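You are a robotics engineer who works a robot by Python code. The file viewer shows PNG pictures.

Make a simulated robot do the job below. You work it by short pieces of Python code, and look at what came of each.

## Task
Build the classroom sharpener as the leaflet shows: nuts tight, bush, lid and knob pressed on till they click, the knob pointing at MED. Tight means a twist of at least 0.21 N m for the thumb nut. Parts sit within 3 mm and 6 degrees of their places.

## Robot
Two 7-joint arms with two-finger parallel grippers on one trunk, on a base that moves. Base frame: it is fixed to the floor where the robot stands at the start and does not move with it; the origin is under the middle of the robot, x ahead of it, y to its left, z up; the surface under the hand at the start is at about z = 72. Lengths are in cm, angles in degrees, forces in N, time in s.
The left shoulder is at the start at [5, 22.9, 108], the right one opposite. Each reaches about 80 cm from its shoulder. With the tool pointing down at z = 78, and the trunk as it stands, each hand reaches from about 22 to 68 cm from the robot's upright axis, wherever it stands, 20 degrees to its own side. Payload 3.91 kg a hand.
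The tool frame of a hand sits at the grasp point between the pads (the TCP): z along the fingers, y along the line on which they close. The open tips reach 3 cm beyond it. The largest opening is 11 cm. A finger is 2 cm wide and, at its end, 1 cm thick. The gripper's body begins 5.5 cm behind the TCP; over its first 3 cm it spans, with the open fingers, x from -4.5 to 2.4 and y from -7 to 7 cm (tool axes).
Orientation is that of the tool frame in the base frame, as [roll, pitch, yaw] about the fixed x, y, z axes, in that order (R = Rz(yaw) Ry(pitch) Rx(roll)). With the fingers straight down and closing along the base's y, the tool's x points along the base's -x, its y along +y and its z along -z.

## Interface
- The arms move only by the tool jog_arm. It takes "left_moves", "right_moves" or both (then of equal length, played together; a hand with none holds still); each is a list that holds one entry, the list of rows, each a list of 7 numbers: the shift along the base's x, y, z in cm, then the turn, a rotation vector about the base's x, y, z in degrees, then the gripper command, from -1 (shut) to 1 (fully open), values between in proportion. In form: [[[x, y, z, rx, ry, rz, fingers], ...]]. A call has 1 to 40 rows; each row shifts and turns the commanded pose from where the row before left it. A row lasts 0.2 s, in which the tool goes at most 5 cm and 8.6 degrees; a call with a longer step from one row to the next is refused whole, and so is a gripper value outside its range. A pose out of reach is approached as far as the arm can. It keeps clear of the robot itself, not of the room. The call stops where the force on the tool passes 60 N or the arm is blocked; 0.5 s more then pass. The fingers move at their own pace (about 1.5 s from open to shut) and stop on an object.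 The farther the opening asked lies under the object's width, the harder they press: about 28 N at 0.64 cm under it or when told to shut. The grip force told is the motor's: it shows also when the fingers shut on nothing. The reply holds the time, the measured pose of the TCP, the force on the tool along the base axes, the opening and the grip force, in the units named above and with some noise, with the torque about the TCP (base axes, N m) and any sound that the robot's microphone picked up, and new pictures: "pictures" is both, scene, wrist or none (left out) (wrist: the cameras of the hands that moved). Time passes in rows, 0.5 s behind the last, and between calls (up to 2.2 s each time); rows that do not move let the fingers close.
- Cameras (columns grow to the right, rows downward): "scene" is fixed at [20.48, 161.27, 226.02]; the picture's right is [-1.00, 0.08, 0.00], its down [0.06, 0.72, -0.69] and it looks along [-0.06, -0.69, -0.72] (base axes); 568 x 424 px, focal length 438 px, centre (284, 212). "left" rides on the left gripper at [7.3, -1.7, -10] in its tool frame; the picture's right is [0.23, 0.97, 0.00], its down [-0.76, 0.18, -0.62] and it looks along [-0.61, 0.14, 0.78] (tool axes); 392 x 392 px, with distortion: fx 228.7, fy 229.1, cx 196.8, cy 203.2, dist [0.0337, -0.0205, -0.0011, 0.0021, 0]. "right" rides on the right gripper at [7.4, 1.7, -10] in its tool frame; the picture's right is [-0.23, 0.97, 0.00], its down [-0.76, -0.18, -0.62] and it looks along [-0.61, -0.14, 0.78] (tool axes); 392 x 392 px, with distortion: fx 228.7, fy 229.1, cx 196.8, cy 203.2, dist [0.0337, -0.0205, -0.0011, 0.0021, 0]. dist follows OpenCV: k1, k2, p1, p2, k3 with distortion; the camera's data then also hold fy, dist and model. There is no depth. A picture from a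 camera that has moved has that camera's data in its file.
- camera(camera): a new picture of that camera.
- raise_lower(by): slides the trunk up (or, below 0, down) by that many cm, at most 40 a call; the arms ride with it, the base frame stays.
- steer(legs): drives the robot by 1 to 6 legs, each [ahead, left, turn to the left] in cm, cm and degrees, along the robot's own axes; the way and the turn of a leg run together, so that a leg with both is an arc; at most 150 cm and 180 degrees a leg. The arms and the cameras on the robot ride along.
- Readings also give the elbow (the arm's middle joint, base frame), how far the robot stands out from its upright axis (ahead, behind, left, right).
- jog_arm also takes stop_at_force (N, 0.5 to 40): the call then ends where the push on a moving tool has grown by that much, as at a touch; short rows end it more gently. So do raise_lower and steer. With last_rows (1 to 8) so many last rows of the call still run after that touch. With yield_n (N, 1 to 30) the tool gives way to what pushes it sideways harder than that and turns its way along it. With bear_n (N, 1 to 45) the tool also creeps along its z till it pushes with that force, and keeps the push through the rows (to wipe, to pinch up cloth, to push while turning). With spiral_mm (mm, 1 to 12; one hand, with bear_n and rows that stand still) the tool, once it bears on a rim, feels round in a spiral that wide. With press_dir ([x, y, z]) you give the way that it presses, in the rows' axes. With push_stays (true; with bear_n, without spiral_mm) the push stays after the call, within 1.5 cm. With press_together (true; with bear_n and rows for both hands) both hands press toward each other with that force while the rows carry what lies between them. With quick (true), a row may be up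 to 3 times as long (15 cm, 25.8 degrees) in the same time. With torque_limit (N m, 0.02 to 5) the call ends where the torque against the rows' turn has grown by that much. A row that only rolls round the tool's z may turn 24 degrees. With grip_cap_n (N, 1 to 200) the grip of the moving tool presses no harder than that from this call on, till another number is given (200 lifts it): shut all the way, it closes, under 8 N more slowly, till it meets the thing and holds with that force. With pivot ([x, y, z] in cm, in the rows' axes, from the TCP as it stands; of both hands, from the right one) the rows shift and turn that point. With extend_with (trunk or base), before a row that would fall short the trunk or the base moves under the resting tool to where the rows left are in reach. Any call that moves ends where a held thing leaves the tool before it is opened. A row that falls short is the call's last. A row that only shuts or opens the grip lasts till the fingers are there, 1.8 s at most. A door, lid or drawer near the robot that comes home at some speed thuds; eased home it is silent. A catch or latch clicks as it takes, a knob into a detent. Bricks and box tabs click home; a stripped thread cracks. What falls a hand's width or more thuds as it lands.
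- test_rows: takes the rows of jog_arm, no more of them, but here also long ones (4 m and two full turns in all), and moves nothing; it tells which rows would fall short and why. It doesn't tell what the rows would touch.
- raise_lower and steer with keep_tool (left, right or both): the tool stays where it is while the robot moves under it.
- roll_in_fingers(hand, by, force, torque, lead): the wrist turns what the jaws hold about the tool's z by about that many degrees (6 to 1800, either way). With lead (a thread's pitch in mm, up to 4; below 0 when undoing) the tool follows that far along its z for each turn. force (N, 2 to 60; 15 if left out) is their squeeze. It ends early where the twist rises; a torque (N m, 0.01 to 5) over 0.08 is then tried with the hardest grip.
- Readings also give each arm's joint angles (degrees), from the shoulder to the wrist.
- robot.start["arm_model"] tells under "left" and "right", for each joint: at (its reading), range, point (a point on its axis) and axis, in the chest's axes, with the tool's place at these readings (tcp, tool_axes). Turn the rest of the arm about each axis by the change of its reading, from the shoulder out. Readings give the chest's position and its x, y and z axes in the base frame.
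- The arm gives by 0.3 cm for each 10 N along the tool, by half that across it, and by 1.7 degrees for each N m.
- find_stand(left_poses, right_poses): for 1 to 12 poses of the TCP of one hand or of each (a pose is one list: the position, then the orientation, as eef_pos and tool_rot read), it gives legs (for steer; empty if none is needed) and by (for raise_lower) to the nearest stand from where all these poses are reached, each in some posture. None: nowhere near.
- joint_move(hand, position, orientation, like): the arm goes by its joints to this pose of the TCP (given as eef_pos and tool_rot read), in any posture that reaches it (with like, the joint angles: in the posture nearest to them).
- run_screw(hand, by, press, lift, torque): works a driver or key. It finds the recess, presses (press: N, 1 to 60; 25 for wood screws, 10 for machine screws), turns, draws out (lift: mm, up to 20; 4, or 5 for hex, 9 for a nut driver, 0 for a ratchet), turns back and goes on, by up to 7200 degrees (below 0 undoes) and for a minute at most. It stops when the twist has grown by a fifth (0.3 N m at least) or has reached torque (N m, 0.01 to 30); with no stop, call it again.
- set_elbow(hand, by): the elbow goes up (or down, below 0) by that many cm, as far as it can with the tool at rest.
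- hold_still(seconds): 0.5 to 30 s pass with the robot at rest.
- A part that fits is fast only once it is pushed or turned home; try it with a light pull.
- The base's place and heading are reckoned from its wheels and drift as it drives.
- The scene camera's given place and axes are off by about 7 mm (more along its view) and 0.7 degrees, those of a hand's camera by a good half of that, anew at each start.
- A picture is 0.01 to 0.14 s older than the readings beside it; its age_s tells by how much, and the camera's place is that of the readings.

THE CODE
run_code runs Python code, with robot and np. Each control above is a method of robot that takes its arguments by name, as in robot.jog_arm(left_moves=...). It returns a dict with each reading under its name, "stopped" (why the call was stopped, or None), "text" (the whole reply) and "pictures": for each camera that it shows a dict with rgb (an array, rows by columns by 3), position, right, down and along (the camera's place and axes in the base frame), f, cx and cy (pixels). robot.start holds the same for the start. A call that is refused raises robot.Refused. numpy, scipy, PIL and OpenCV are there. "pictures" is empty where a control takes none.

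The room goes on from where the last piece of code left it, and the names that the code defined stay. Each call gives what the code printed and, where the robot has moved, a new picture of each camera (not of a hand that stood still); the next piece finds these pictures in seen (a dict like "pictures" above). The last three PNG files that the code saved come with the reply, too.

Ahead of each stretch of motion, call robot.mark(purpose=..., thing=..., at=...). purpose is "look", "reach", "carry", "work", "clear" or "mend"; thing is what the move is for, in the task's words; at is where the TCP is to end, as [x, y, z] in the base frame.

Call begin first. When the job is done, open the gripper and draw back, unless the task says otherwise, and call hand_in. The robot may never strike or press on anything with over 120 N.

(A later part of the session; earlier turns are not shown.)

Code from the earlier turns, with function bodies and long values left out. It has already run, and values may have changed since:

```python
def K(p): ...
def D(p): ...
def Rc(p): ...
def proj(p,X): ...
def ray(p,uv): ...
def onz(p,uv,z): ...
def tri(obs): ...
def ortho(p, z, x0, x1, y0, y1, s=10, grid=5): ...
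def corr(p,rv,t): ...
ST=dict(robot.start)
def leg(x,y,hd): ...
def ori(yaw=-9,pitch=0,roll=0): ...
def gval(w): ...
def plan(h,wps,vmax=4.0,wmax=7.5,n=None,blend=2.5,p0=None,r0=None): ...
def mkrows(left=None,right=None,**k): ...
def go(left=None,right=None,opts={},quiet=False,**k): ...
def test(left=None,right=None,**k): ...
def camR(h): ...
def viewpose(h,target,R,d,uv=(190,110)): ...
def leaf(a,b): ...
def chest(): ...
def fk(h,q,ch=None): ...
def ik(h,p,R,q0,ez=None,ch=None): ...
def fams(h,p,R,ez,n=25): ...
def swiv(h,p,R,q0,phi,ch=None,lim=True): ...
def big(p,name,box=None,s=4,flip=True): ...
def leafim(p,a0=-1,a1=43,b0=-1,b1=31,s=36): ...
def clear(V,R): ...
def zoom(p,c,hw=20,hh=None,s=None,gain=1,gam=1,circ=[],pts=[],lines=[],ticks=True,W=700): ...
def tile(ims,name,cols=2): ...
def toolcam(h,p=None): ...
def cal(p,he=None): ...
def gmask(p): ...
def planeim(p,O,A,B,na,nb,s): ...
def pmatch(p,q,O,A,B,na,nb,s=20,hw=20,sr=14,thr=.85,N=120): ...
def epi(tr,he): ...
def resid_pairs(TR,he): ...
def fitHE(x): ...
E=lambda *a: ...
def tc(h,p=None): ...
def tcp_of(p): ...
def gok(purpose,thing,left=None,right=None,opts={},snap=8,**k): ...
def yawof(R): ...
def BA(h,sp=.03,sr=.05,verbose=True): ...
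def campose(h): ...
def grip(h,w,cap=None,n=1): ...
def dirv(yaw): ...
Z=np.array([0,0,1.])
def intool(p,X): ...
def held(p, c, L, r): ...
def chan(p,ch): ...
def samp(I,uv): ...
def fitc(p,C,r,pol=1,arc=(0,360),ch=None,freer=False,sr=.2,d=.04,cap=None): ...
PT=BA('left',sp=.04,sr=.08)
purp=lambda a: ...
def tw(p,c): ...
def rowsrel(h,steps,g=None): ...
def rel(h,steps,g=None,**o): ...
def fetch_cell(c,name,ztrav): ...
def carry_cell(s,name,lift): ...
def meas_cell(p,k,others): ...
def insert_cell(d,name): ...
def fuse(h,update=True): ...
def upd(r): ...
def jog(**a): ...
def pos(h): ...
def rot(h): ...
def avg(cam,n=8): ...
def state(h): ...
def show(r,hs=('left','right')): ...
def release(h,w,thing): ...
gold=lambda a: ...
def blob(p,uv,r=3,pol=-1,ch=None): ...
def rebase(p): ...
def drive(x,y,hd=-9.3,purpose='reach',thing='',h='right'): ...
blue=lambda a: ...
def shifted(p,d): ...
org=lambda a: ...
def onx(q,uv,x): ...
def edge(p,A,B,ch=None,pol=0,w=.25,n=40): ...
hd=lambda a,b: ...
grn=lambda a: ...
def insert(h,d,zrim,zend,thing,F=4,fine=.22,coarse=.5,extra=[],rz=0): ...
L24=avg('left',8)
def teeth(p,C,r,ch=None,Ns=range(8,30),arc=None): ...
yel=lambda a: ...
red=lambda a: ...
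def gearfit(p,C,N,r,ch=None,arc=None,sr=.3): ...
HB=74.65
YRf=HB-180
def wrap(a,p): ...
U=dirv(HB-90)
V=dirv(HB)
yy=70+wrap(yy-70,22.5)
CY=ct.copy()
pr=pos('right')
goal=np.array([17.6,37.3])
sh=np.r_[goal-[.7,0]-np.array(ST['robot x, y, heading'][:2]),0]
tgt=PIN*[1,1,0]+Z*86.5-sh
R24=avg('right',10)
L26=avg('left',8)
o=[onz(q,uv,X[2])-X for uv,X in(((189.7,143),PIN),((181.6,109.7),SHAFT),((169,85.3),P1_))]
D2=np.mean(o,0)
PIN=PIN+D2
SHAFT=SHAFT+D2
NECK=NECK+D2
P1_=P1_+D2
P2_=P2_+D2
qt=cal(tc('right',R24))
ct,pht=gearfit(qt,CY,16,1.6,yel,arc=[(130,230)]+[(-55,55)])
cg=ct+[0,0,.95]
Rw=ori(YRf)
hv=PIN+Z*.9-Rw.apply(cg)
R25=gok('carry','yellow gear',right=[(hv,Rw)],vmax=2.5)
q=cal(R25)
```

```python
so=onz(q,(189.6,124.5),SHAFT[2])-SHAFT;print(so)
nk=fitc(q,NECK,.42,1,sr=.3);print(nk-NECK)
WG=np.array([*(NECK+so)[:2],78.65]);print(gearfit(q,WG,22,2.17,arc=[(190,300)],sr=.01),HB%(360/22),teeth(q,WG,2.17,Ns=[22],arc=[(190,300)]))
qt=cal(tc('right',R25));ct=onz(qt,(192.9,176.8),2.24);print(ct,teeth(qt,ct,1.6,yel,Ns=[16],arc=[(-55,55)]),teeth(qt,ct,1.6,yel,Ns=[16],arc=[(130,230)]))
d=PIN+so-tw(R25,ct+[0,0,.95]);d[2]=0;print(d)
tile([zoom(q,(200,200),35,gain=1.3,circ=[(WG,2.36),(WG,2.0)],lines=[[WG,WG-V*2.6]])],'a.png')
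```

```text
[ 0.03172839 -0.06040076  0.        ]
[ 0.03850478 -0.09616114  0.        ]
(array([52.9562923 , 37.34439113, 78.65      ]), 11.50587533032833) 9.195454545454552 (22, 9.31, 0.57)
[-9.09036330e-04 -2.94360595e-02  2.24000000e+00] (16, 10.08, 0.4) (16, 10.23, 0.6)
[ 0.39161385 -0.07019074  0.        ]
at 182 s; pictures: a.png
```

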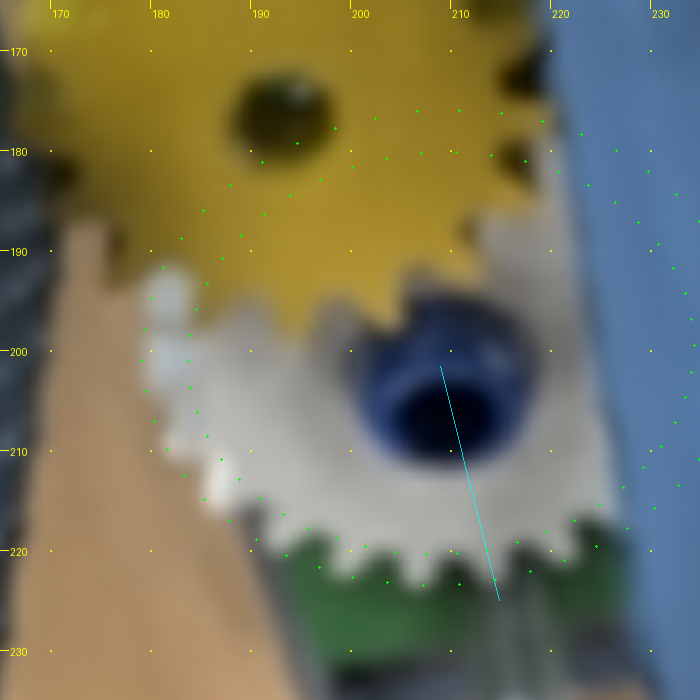

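```python
insert('right',d,82.15,80.85,'yellow gear',F=4,coarse=.22,rz=-.8)
R26=avg('right',8);q=cal(R26);tile([zoom(q,(195,175),45,gain=1.3)],'a.png')
```

```text
t=185.2 stopped=stopped in row 11 (right hand): the force on the tool changed by as much as was asked; the commanded pose now lies on the row's line, as far along as the tool got
 right: p=[54.03, 40.97, 80.91] F=[0.1, 0.6, -0.1] T=[0.04, 0.0, 0.02] w=3.43 g=11.1 q=[80.9, 0.1, -95.2, 93.0, -99.4, 85.5, 10.6]
 tcp right [54.08 41.04 80.89] tilt [-0.07 -0.18] yaw -106.02
at 185 s; pictures: scene, right, a.png
```

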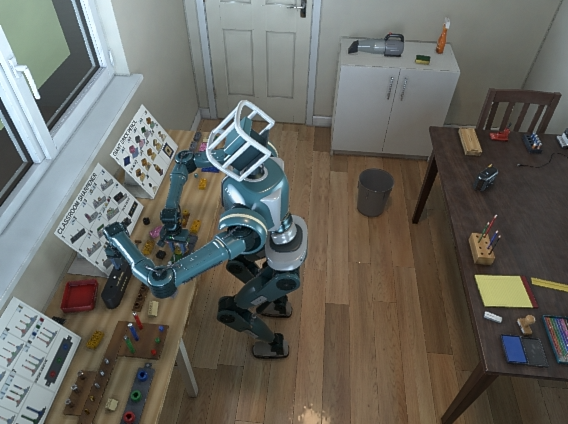

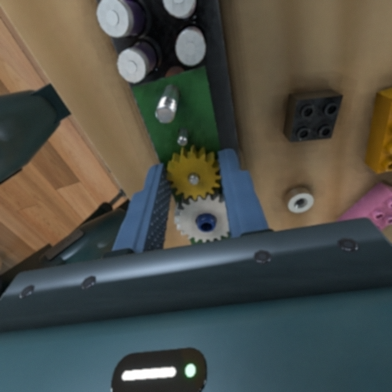

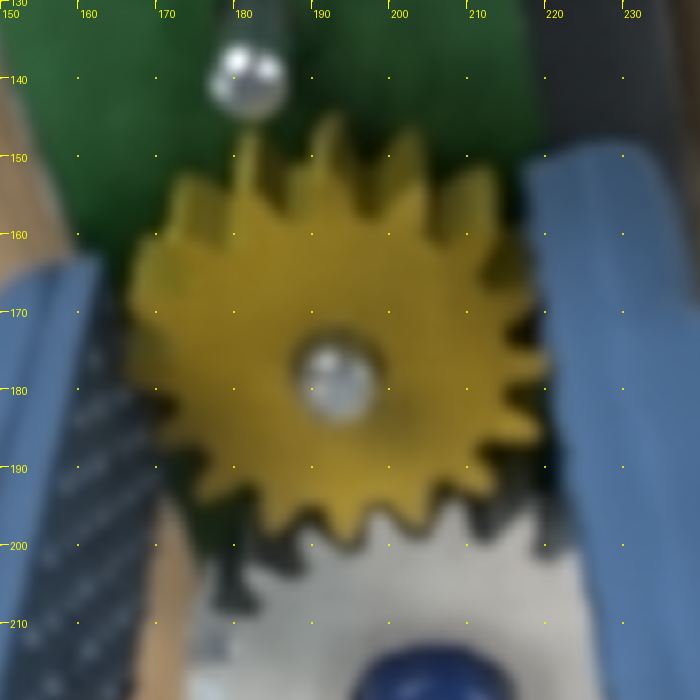

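```python
release('right',4.2,'yellow gear')
pr=pos('right');rg=np.array([60.35,-5.6,72.85])
R27=gok('reach','red gear',right=[(pr+Z*4.8,ori(YRf),gval(4.2)),([56,28,86],ori(YRf),gval(4.2)),([60,-3,82],ori(YRf+3),gval(4)),(rg+Z*6.5,ori(YRf+5),gval(4))],blend=1.5)
q=cal(R27);c,ph=gearfit(q,rg,10,1.0,red,sr=.5);print(c,ph)
tile([zoom(q,proj(q,c),22,gain=1.2,circ=[(c,1.18),(c,.3)],lines=[[c,c+1.3*dirv(ph)]])],'a.png')
```

```text
t=189.3 stopped=None
 right: p=[60.43, -5.69, 79.31] F=[0.6, 0.0, -0.2] T=[0.01, 0.01, -0.01] w=4.02 g=0.1 q=[80.7, 58.7, -93.3, 86.5, -94.1, 78.7, -60.4]
 cam-tcp right [60.39 -5.71 79.35] tilt [-0.21  0.01] yaw -100.44 | aim [60.35 -5.6  79.35]
[60.51082618 -5.626616   72.85      ] 9.657939298925644
at 189 s; pictures: scene, right, a.png
```

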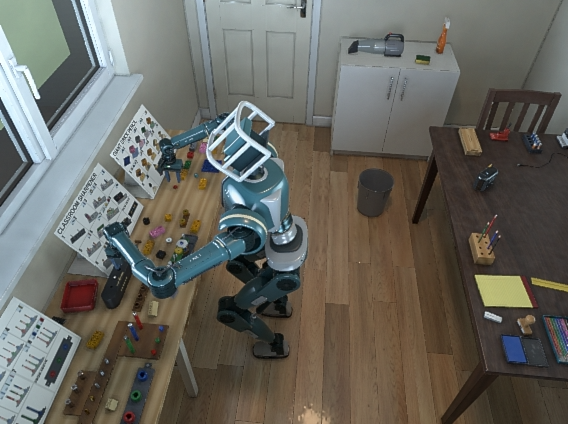

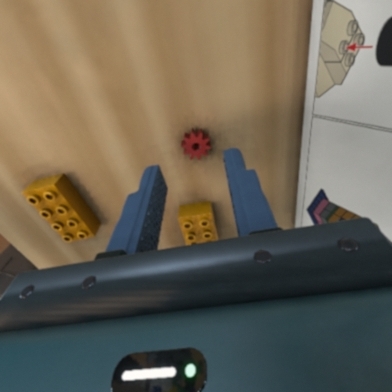

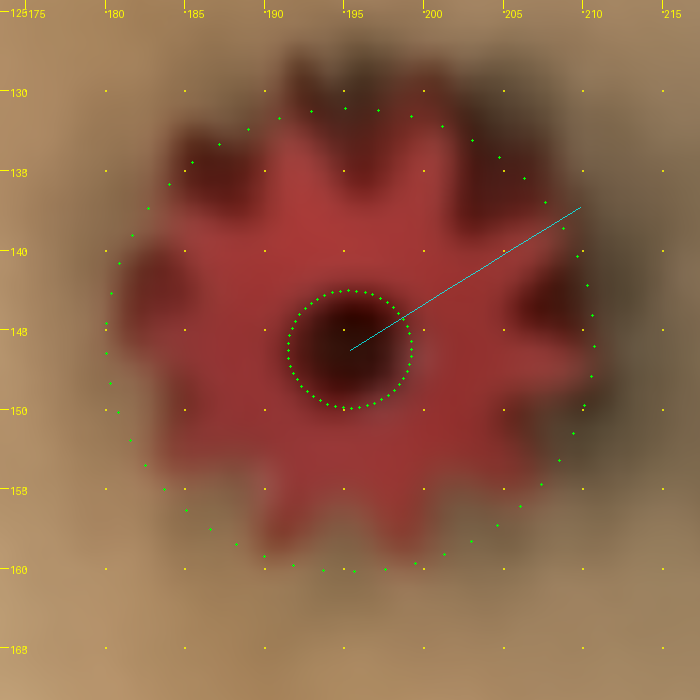

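```python
yr=-180+75+wrap(ph-75,36);g=np.array([*c[:2],75.15])
R28=gok('reach','red gear',right=[(g,ori(yr),gval(3.4))],vmax=2,snap=3)
grip('right',0,cap=12);G5=avg('right',8);qt=cal(tc('right',G5));zt=intool(R28,c)
ct,pht=gearfit(qt,zt,10,1.0,red,arc=[(-55,55),(125,235)],sr=.2);print(ct,pht,zt,fitc(qt,zt,.28,1));CR=ct
SH=SHAFT+so;Rw=ori(74.8-180);cg=ct+[0,0,.95];hv=SH+Z*1.0-Rw.apply(cg);pr=pos('right')
R29=gok('carry','red gear',right=[(pr+Z*4,ori(yr)),([58,24,85.5],Rw),(hv+Z*2.8+U*1.5-V*1,Rw),(hv+Z*1.8,Rw),(hv,Rw)],vmax=3.8,blend=1.2)
q=cal(R29);tile([zoom(qt,(193,175),25,gain=1.3,circ=[(ct,1.15),(ct,.28)]),zoom(q,(190,170),55,gain=1.3,circ=[(PIN+so,.3),(SH,.25),(P1_,.3),(tw(R29,ct),.28,(255,0,0))])],'a.png')
```

```text
t=191.1 stopped=None
 right: p=[60.48, -5.58, 75.19] F=[-0.5, -0.1, -0.3] T=[0.01, 0.01, 0.01] w=3.39 g=0.1 q=[76.2, 56.8, -94.3, 83.7, -96.0, 73.4, -62.6]
 cam-tcp right [60.49 -5.55 75.17] tilt [ 0.09 -0.  ] yaw -98.58 | aim [60.51 -5.63 75.15]
t=192.0 stopped=None
 right: p=[60.48, -5.58, 75.19] F=[0.6, 0.1, -0.7] T=[0.0, 0.02, 0.02] w=2.19 g=10.5 q=[76.2, 56.8, -94.3, 83.7, -96.0, 73.4, -62.5] meanF=[-0.1, -0.04, 0.18]
[ 0.01360742 -0.01290845  2.32250314] 35.15947013601717 [-0.07343743  0.02816341  2.32250314] [-0.0266025  -0.05558861  2.32250314]
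t=195.8 stopped=None
 right: p=[54.8, 43.39, 83.06] F=[0.7, -0.1, 0.3] T=[0.03, 0.01, 0.0] w=2.18 g=11.1 q=[82.7, -4.1, -92.5, 88.8, -97.5, 87.6, 8.8]
 cam-tcp right [54.76 43.43 83.13] tilt [0.27 0.22] yaw -104.8 | aim [54.76 43.45 83.14]
at 196 s; pictures: scene, right, a.png
```

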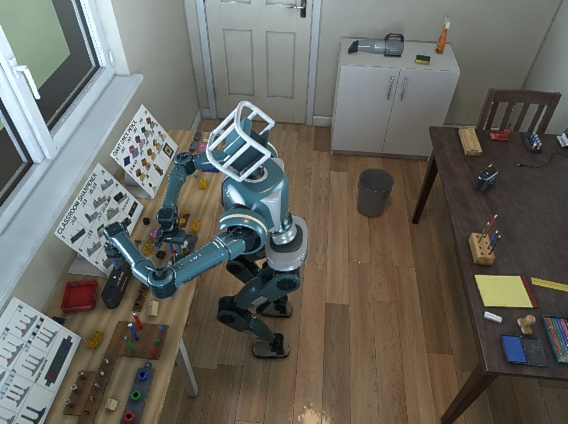

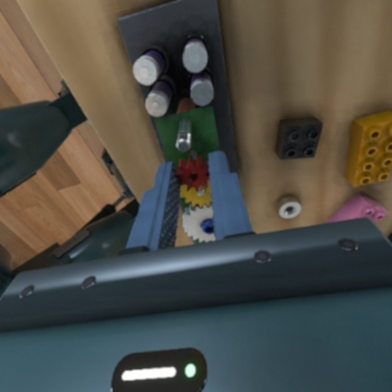

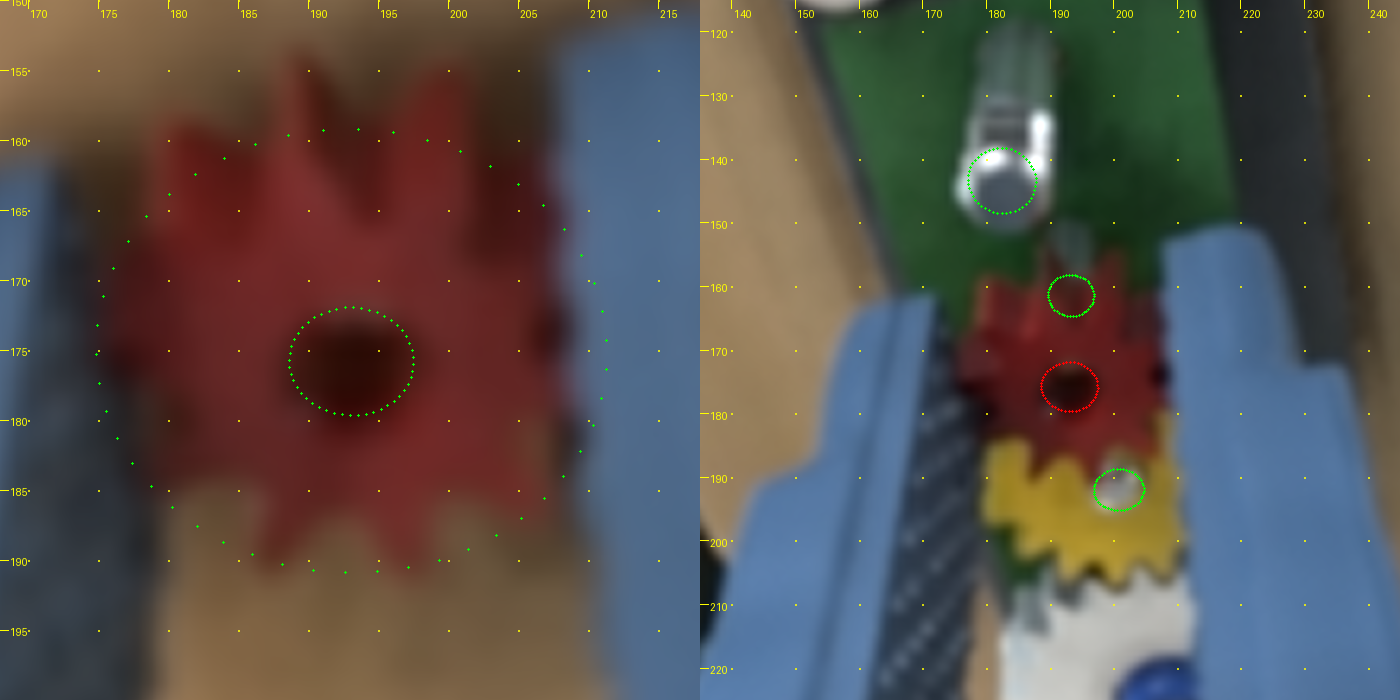

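```python
d=SH-.03*V-tw(R29,cg+[-.04,0,0]);d[2]=0;print(d)
insert('right',d,82.15,80.93,'red gear',F=4,coarse=.22,rz=-.5)
R30=avg('right',8);q=cal(R30);tile([zoom(q,(195,180),40,gain=1.3)],'a.png')
```

```text
[-0.00464708  0.01089021  0.        ]
t=198.7 stopped=stopped in row 12 (right hand): the force on the tool changed by as much as was asked; the commanded pose now lies on the row's line, as far along as the tool got
 right: p=[54.77, 43.44, 80.98] F=[-0.8, 0.3, 0.4] T=[-0.06, 0.01, -0.04] w=2.18 g=10.9 q=[80.8, -4.3, -94.5, 88.0, -99.4, 85.7, 9.0]
 tcp right [54.73 43.41 80.91] tilt [0.29 0.19] yaw -105.21
at 199 s; pictures: scene, right, a.png
```

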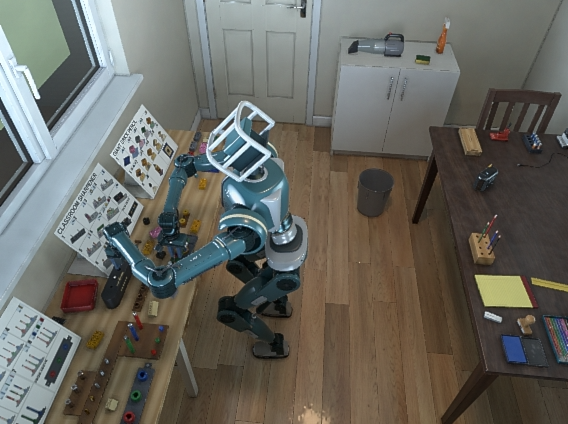

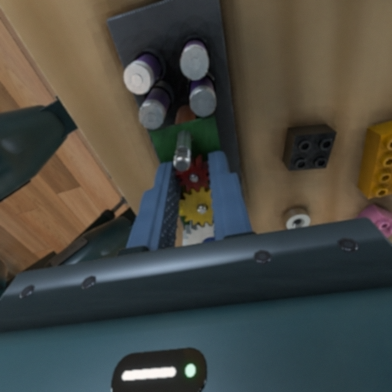

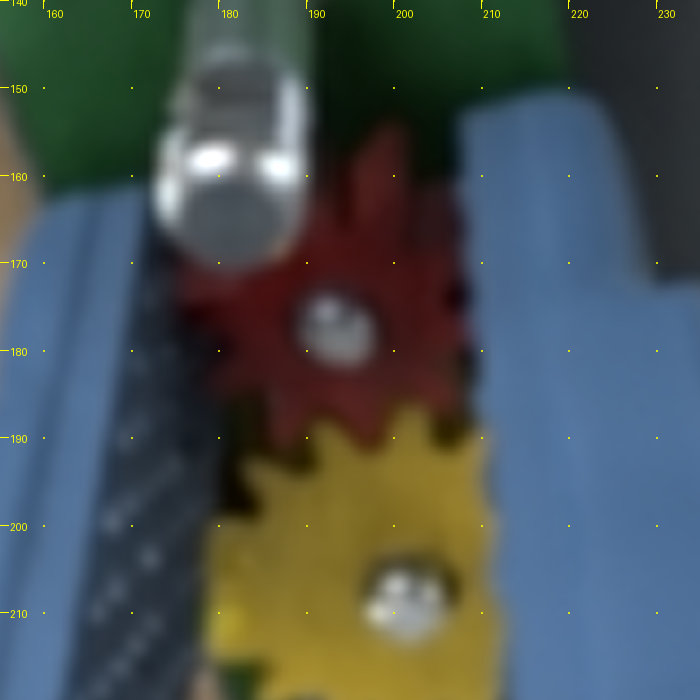

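```python
release('right',3.0,'red gear')
pr=pos('right');q=cal(L26)
h1=onz(q,(113,168),78.8);hb=onz(q,(111.5,70),78.8);h2=onz(q,(111,14.5),78.8);print(hb,h2,hd(h2,hb))
YH=hd(h2,hb);hc=h2+dirv(YH)*7.2
L27,R31=gok('reach','housing',left=[([*hc[:2],84.5],ori(YH),gval(8))],right=[(pr+Z*5,ori(YRf),gval(3)),(pr+Z*8-V*2,ori(YRf),gval(8))],blend=1.5)
big(L27,'a.png',(0,0,392,260));big(R31,'b.png',(80,0,320,240),s=5.5)
```

```text
[77.48039861 49.47962836 78.8       ] [76.83363625 46.3558642  78.8       ] 78.30242875935849
t=200.7 stopped=None
 left: p=[78.43, 53.45, 84.41] F=[0.1, -0.3, -0.8] T=[-0.02, 0.0, -0.02] w=8.0 g=0.0 q=[85.5, 36.0, -89.9, 68.5, -92.2, 86.2, -59.9]
 right: p=[54.25, 41.37, 89.05] F=[-0.1, 0.5, -0.3] T=[-0.02, 0.03, 0.02] w=7.97 g=0.1 q=[88.0, -0.5, -87.2, 94.0, -91.9, 92.9, 11.0]
 cam-tcp left [78.29 53.42 84.45] tilt [-0.07 -0.23] yaw 78.32 | aim [78.29 53.41 84.5 ]
 cam-tcp right [54.27 41.45 89.03] tilt [0.08 0.08] yaw -105.8 | aim [54.2  41.45 88.89]
at 201 s; pictures: scene, right, left, a.png, b.png
```

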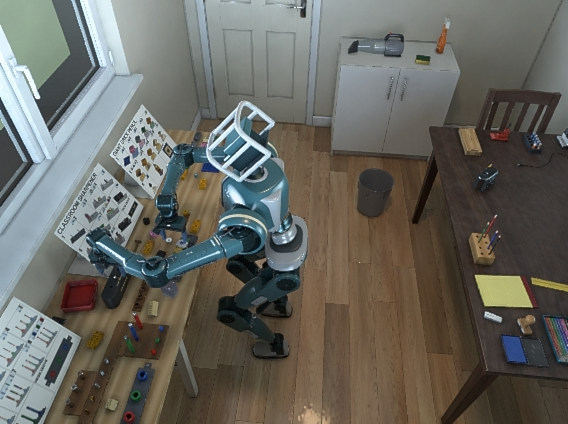

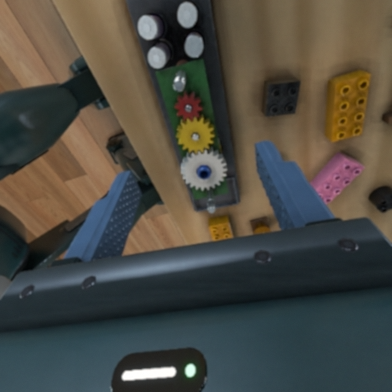

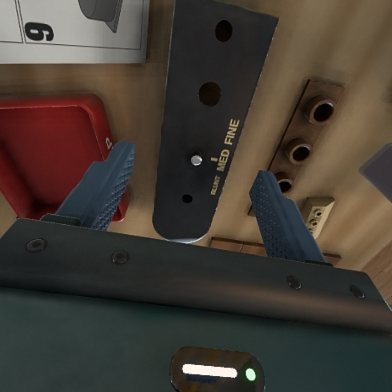

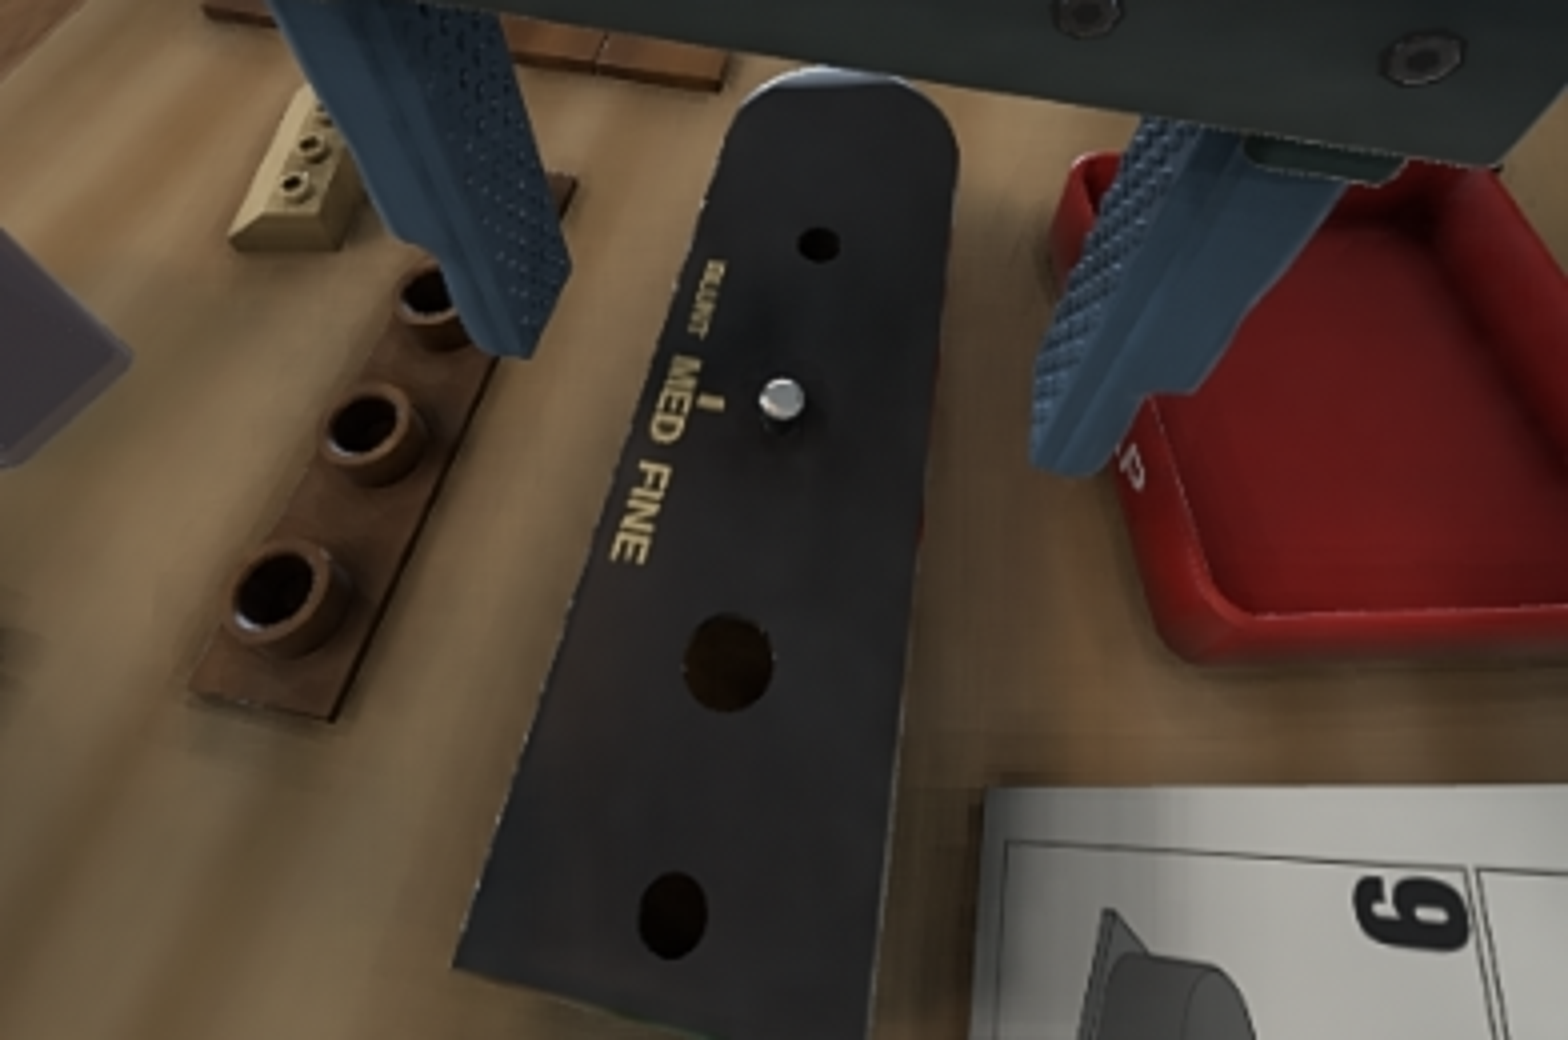

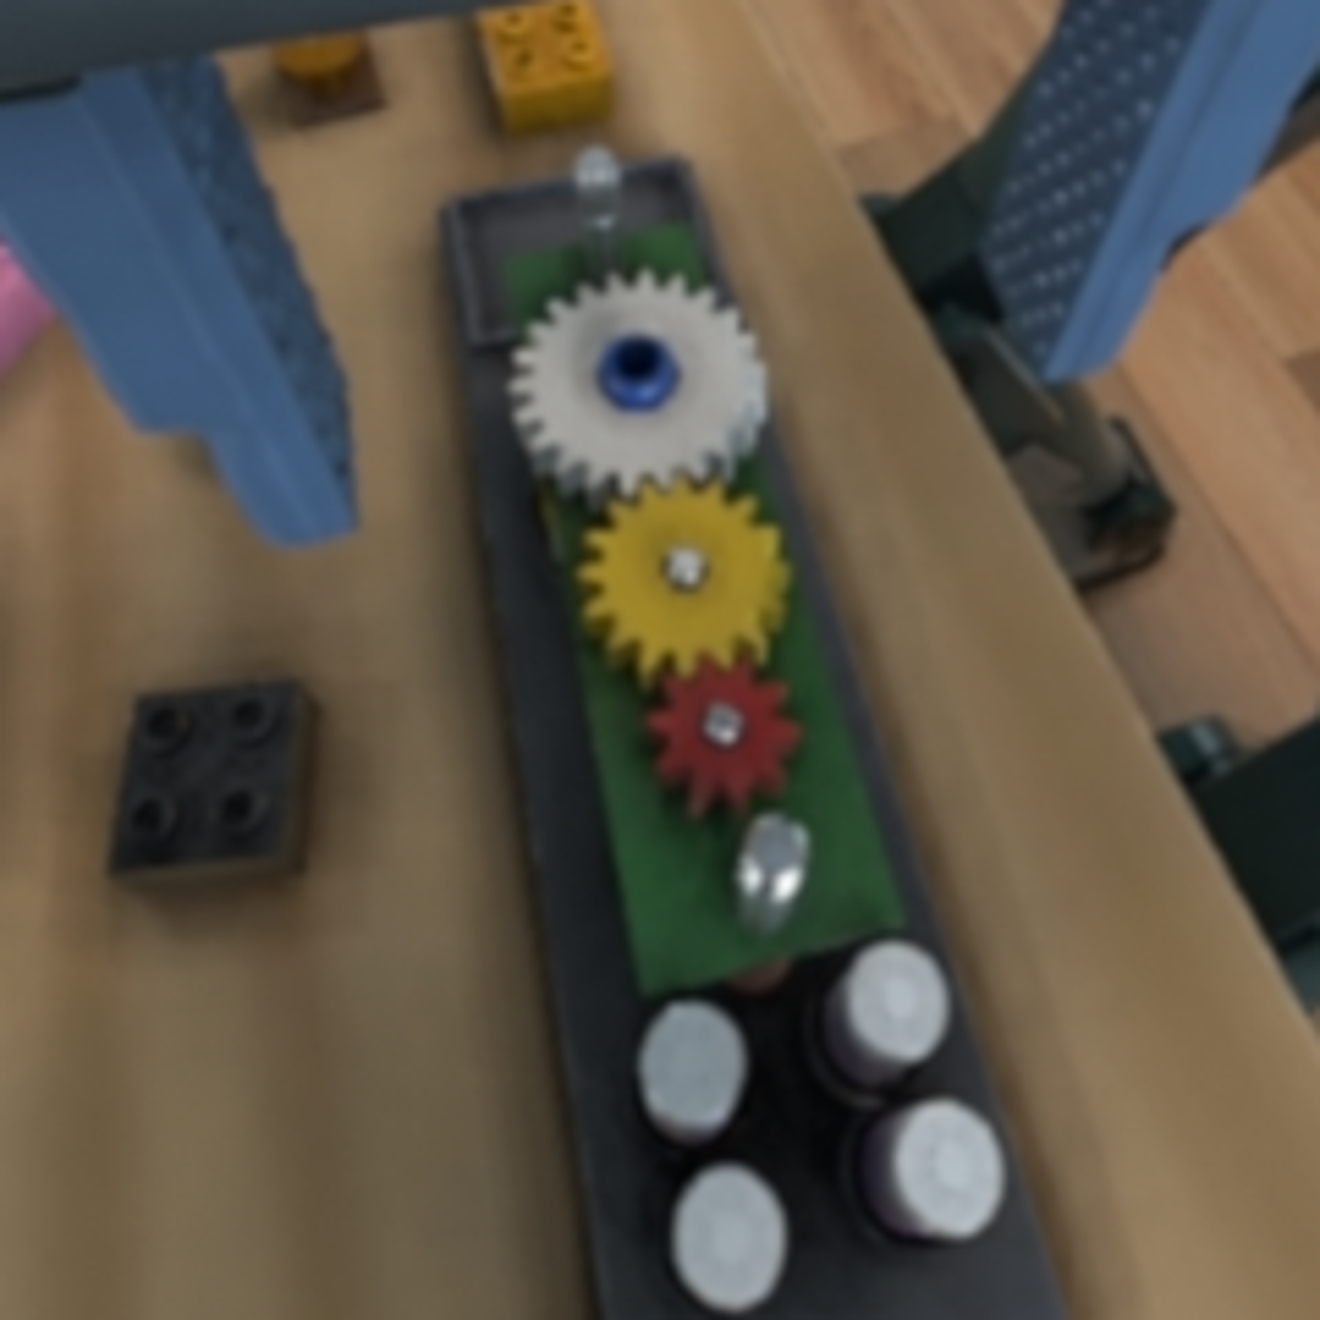

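```python
q=cal(L27)
for z in(78.2,78.5,78.8):
    a,ra=fitc(q,onz(q,(223.7,30.5),z),.45,1,freer=True);b,rb=fitc(q,onz(q,(209.8,93.7),z),.72,1,freer=True);c,rc=fitc(q,onz(q,(187.3,198.5),z),.45,1,freer=True)
    print(z,a.round(2),round(ra,2),b.round(2),round(rb,2),c.round(2),round(rc,2),np.linalg.norm(c-a).round(2),np.linalg.norm(b-a).round(2),hd(a,c).round(2))
print(tri([(q,np.array((209.8,93.7))),(cal(L26),np.array((111.7,70)))]),tri([(q,np.array((196.3,160.3))),(cal(L26),np.array((112.7,131.7)))]))
z=78.4
for a,b in(((175,5),(155,200)),((276,25),(215,205))):
    A,B,e=edge(q,onz(q,a,z),onz(q,b,z));print(A.round(2),B.round(2),hd(A,B).round(2),e.round(3))
print(onz(q,(278.3,18),z),onz(q,(184,243),z))
q2=cal(R31);print(tri([(q2,np.array((178.3,85.2))),(cal(R29),np.array((182.6,145.8))),(cal(R30),np.array((181.5,165))),(cal(R25),np.array((176.3,97.5)))]))
print(tri([(cal(shifted(L24,D2)),np.array((238.3,73))),(q2,np.array((211.5,210)))]),P1_,P2_)
tile([zoom(q,(215,110),115,gain=2.5,gam=.8),zoom(q2,(180,85),15),zoom(q2,(211,205),15),zoom(cal(L24),(236,70),25)],'a.png')
```

```text
78.2 [76.92 46.25 78.2 ] 0.48 [77.49 49.54 78.2 ] 0.73 [79.03 58.22 78.2 ] 0.47 12.15 3.34 80.0
78.5 [76.94 46.24 78.5 ] 0.47 [77.51 49.47 78.5 ] 0.72 [79.01 57.99 78.5 ] 0.46 11.93 3.28 80.0
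78.8 [76.97 46.23 78.8 ] 0.46 [77.53 49.4  78.8 ] 0.7 [79.   57.76 78.8 ] 0.45 11.71 3.22 80.0
(array([77.50282943, 49.46355491, 78.65678238]), [array([-0.1,  0.7]), array([ 0. , -0.6])]) (array([78.25810024, 53.93201336, 79.14192055]), [array([-0.1,  0.3]), array([ 0.1, -0.3])])
[79.61 45.22 78.4 ] [81.95 58.32 78.4 ] 79.86 0.009
[74.05 45.94 78.4 ] [76.3  58.79 78.4 ] 80.07 0.01
[74.00035404 45.6379875  78.4       ] [79.31670646 63.97307688 78.4       ]
(array([55.26092319, 45.56070218, 81.10570219]), [array([-0.2,  0.1]), array([0.6, 0.5]), array([-0.4, -0.4]), array([-0.1, -0.4])])
(array([52.20998562, 34.21047129, 81.15067281]), [array([-1.3, -0.2]), array([-0.4,  0.1])]) [55.29321515 45.70257763 81.05      ] [52.16321515 34.26257763  0.        ]
at 201 s; pictures: a.png
```

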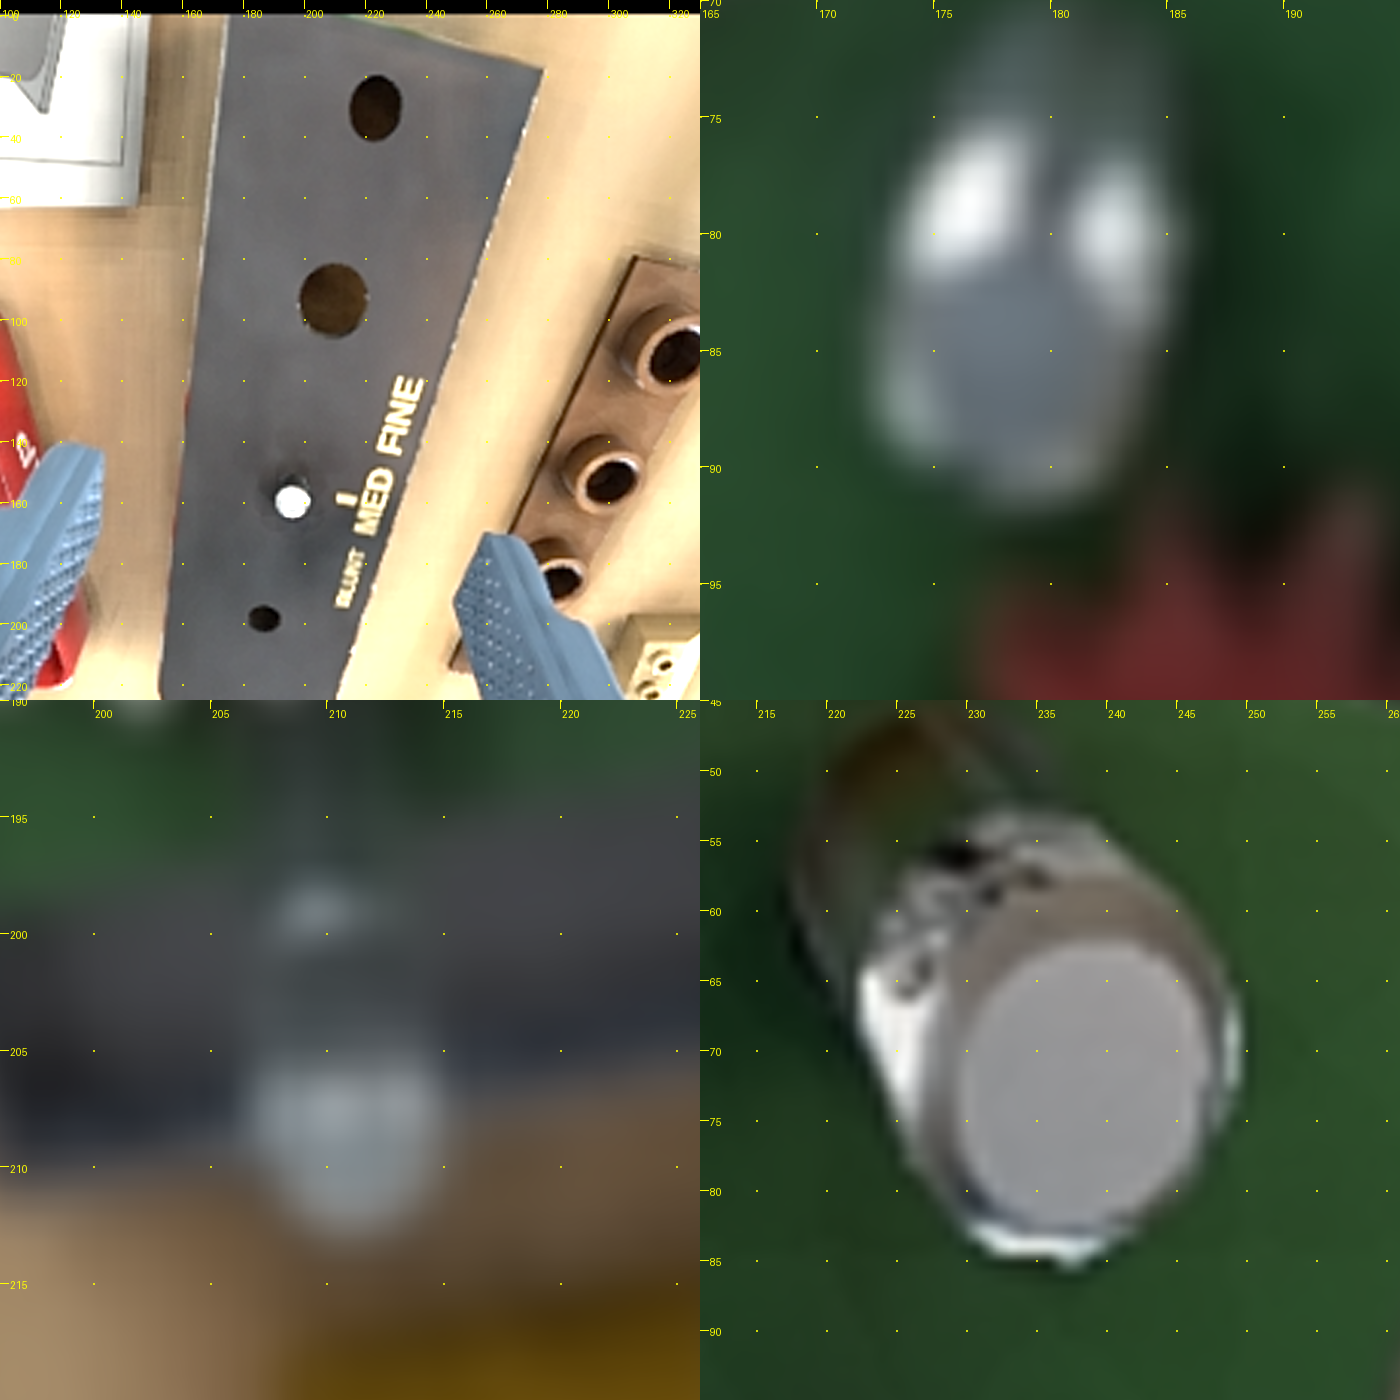

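```python
zt=78.58;a=fitc(q,onz(q,(223.7,30.5),zt),.46,1);c=fitc(q,onz(q,(187.3,198.5),zt),.46,1);YH=hd(a,c)
g=a+dirv(YH)*7.2;g[2]=79.1
L28,R32=gok('reach','housing',left=[(g,ori(YH),gval(7.2))],right=[([53,20,88],ori(YRf),gval(5)),([52,8,85],ori(YRf),gval(5))],vmax=3.8)
grip('left',0,cap=22);G6=avg('left',8);qt=cal(tc('left',G6))
HH2=fitc(qt,intool(L28,a),.46,1);HH1=fitc(qt,intool(L28,c),.46,1);print(HH2,HH1,intool(L28,a),intool(L28,c))
pl=pos('left');Rw=ori(74.8);hvH=np.array([52.17,34.25,73.1+6.7+8.9])-Rw.apply(HH2)
L29=gok('carry','housing',left=[(pl+Z*4-U*.5,ori(YH)),(pl+Z*10-U*8,ori(78)),(hvH+U*9,Rw)],vmax=3.5,blend=1.5)
big(L29,'a.png',(0,0,392,260));print(fitc(cal(tc('left',L29)),HH2,.46,1),fitc(cal(tc('left',L29)),HH1,.46,1))
```

```text
t=203.4 stopped=None
 left: p=[78.17, 53.38, 79.22] F=[0.8, 0.0, -0.4] T=[-0.01, -0.01, 0.0] w=7.23 g=0.0 q=[80.6, 34.4, -91.3, 65.8, -94.5, 81.1, -58.9]
 right: p=[51.99, 8.11, 84.91] F=[0.1, -0.5, -0.5] T=[0.0, -0.01, 0.04] w=5.06 g=0.1 q=[81.6, 60.2, -87.3, 119.9, -95.9, 88.2, -24.3]
 cam-tcp left [78.13 53.37 79.15] tilt [-0.15  0.31] yaw 80.01 | aim [78.2  53.33 79.1 ]
 cam-tcp right [51.97  8.06 84.91] tilt [-0.05 -0.11] yaw -105.14 | aim [52  8 85]
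t=204.4 stopped=None
 left: p=[78.16, 53.34, 79.23] F=[0.3, 0.6, 0.2] T=[0.06, 0.02, -0.02] w=5.73 g=21.0 q=[80.6, 34.5, -91.3, 66.1, -94.7, 80.9, -58.8] meanF=[-0.03, -0.09, 0.11]
[ 7.19637929 -0.03635689  0.53921054] [-4.6682901   0.05018765  0.59643632] [ 7.22778893 -0.0731019   0.53921054] [-4.64564853 -0.07480799  0.59643632]
t=207.2 stopped=None
 left: p=[62.93, 38.82, 89.22] F=[-0.2, 0.3, 0.2] T=[-0.03, 0.01, 0.01] w=5.73 g=21.0 q=[89.2, 28.7, -88.0, 100.3, -90.4, 91.5, -24.1]
 cam-tcp left [62.79 38.86 89.21] tilt [ 0.03 -0.21] yaw 75.08 | aim [62.7  38.82 89.24]
[6.98163812 0.20838186 0.53921054] [-4.66522766  0.07007214  0.59643632]
at 207 s; pictures: scene, right, left, a.png
```

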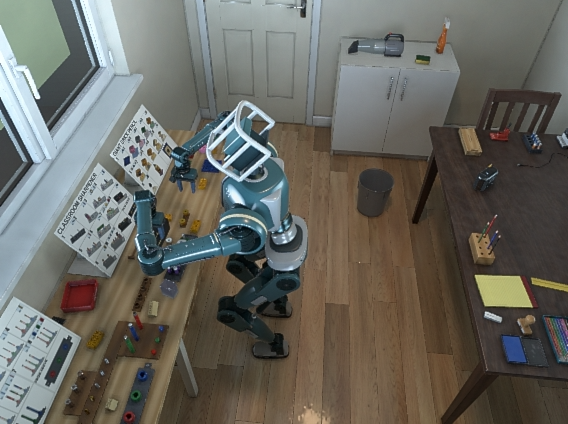

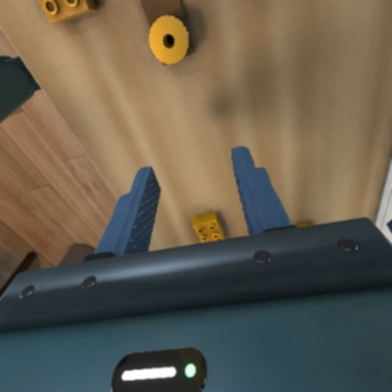

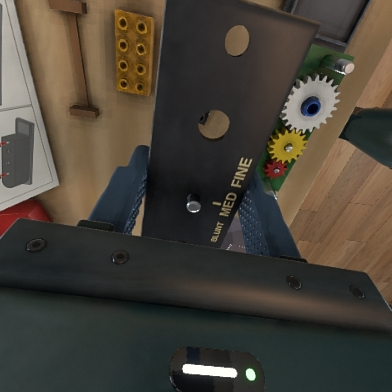

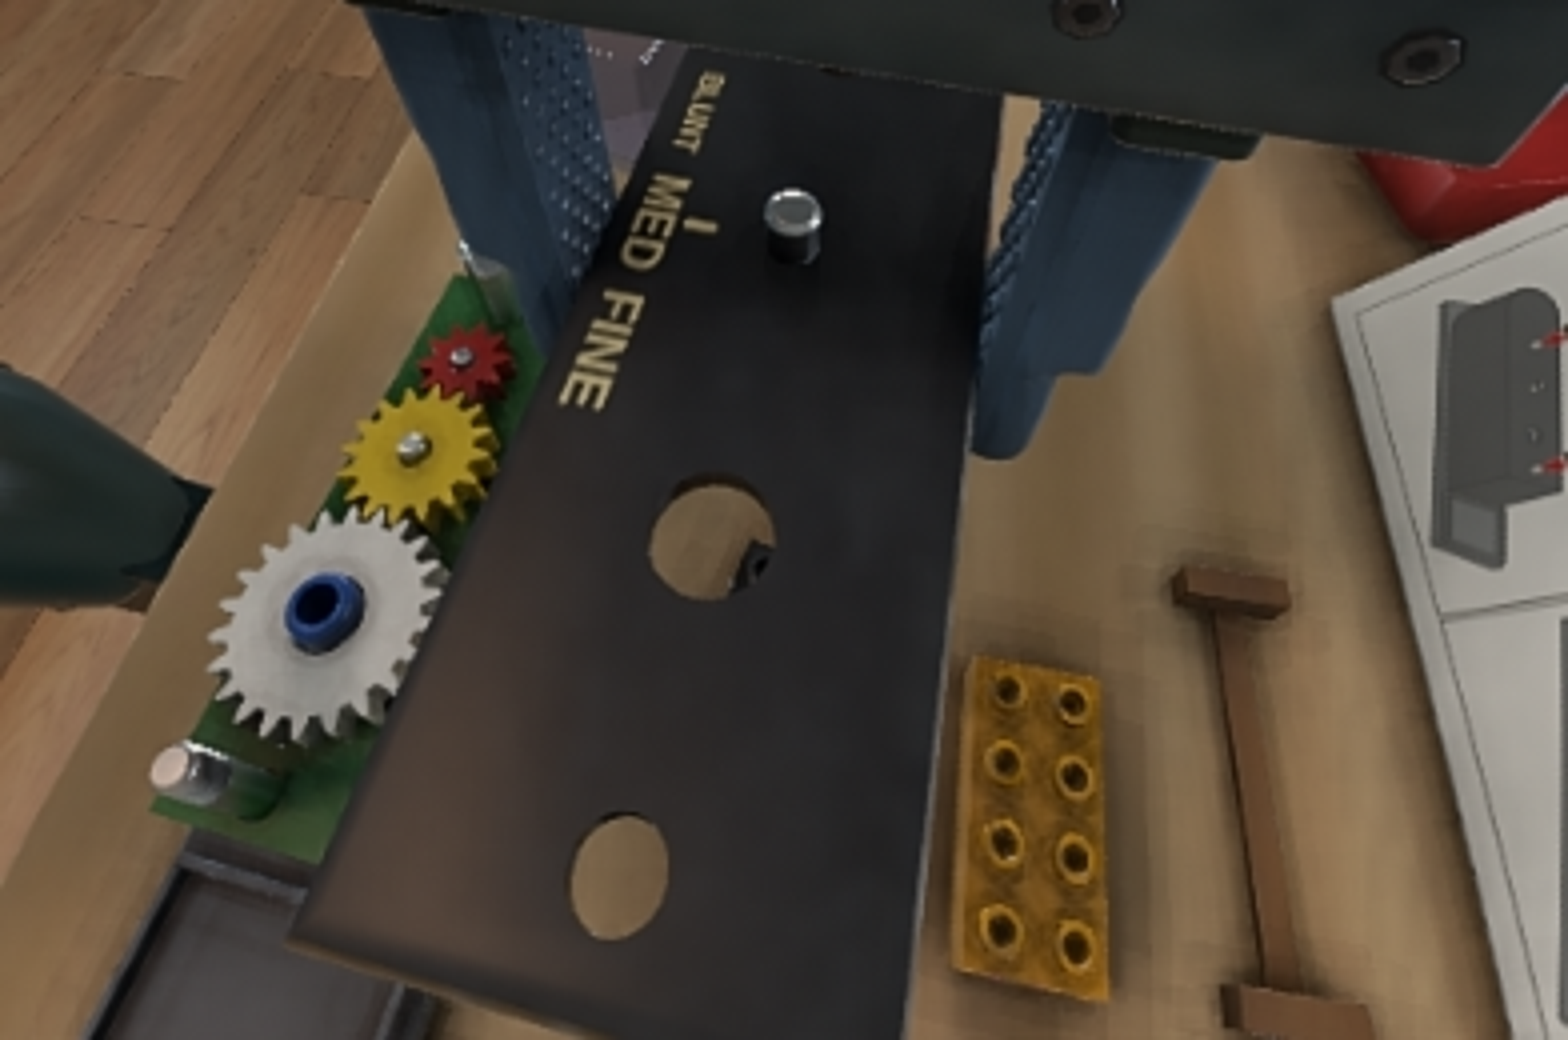

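```python
q=cal(L29);qt=cal(tc('left',L29))
HH2=fitc(qt,[7.2,-.04,.55],.46,-1,(-70,70));HH2b=fitc(qt,[7.2,-.04,.55],.46,-1);HB_=fitc(qt,[3.93,0,.56],.72,-1,(-110,110));print(HH2,HH2b,HB_)
for a,b in(((166,5),(148,150)),((317,28),(258,160))):
    A,B,e=edge(qt,onz(qt,a,.6),onz(qt,b,.6));print(A.round(2),B.round(2),hd(B,A).round(2),e.round(3))
p2=fitc(q,onz(q,(349.5,67.5),81.1),.3,-1);print('post2',p2,P2_)
cw,phw=gearfit(q,[*NECK[:2],78.65],22,2.17,arc=[(100,300)]);cy,phy=gearfit(q,[*PIN[:2],78.65],16,1.58,yel,arc=[(100,300)]);print(cw,phw,cy,phy)
print(fitc(q,NECK,.42,1,sr=.3),onz(q,(288.6,148.2),78.95),onz(q,(276.8,171),78.87),NECK,PIN,SHAFT)
tile([zoom(q,(320,90),45,gain=1.3,circ=[(p2,.3),(cw,2.36),(NECK,.42)]),zoom(q,(283,165),35,gain=1.3,circ=[(PIN,.3),(SHAFT,.25),(P1_,.3)]),zoom(qt,(225,80),65,gain=1.5,circ=[(HH2b,.46),(HB_,.72)])],'a.png')
```

```text
[ 7.21328729 -0.06067619  0.55      ] [ 7.21451084 -0.06750999  0.55      ] [ 3.96957882 -0.07268749  0.56      ]
[ 7.62 -2.82  0.6 ] [ 1.98 -2.81  0.6 ] -0.14 0.004
[8.22 2.72 0.6 ] [2.72 2.86 0.6 ] -1.5 0.052
post2 [52.20649615 34.19239839 81.1       ] [52.16321515 34.26257763  0.        ]
[53.09724963 37.34743612 78.65      ] 9.002783361038286 [54.14295116 40.99061375 78.65      ] 17.40118014606061
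[53.12435011 37.33912375 79.35      ] [54.12676744 41.00283255 78.95      ] [54.7362538  43.50758668 78.87      ] [53.02883216 37.41592619 79.35      ] [54.03321515 41.03257763 78.95      ] [54.72321515 43.52257763 78.87      ]
at 207 s; pictures: a.png
```

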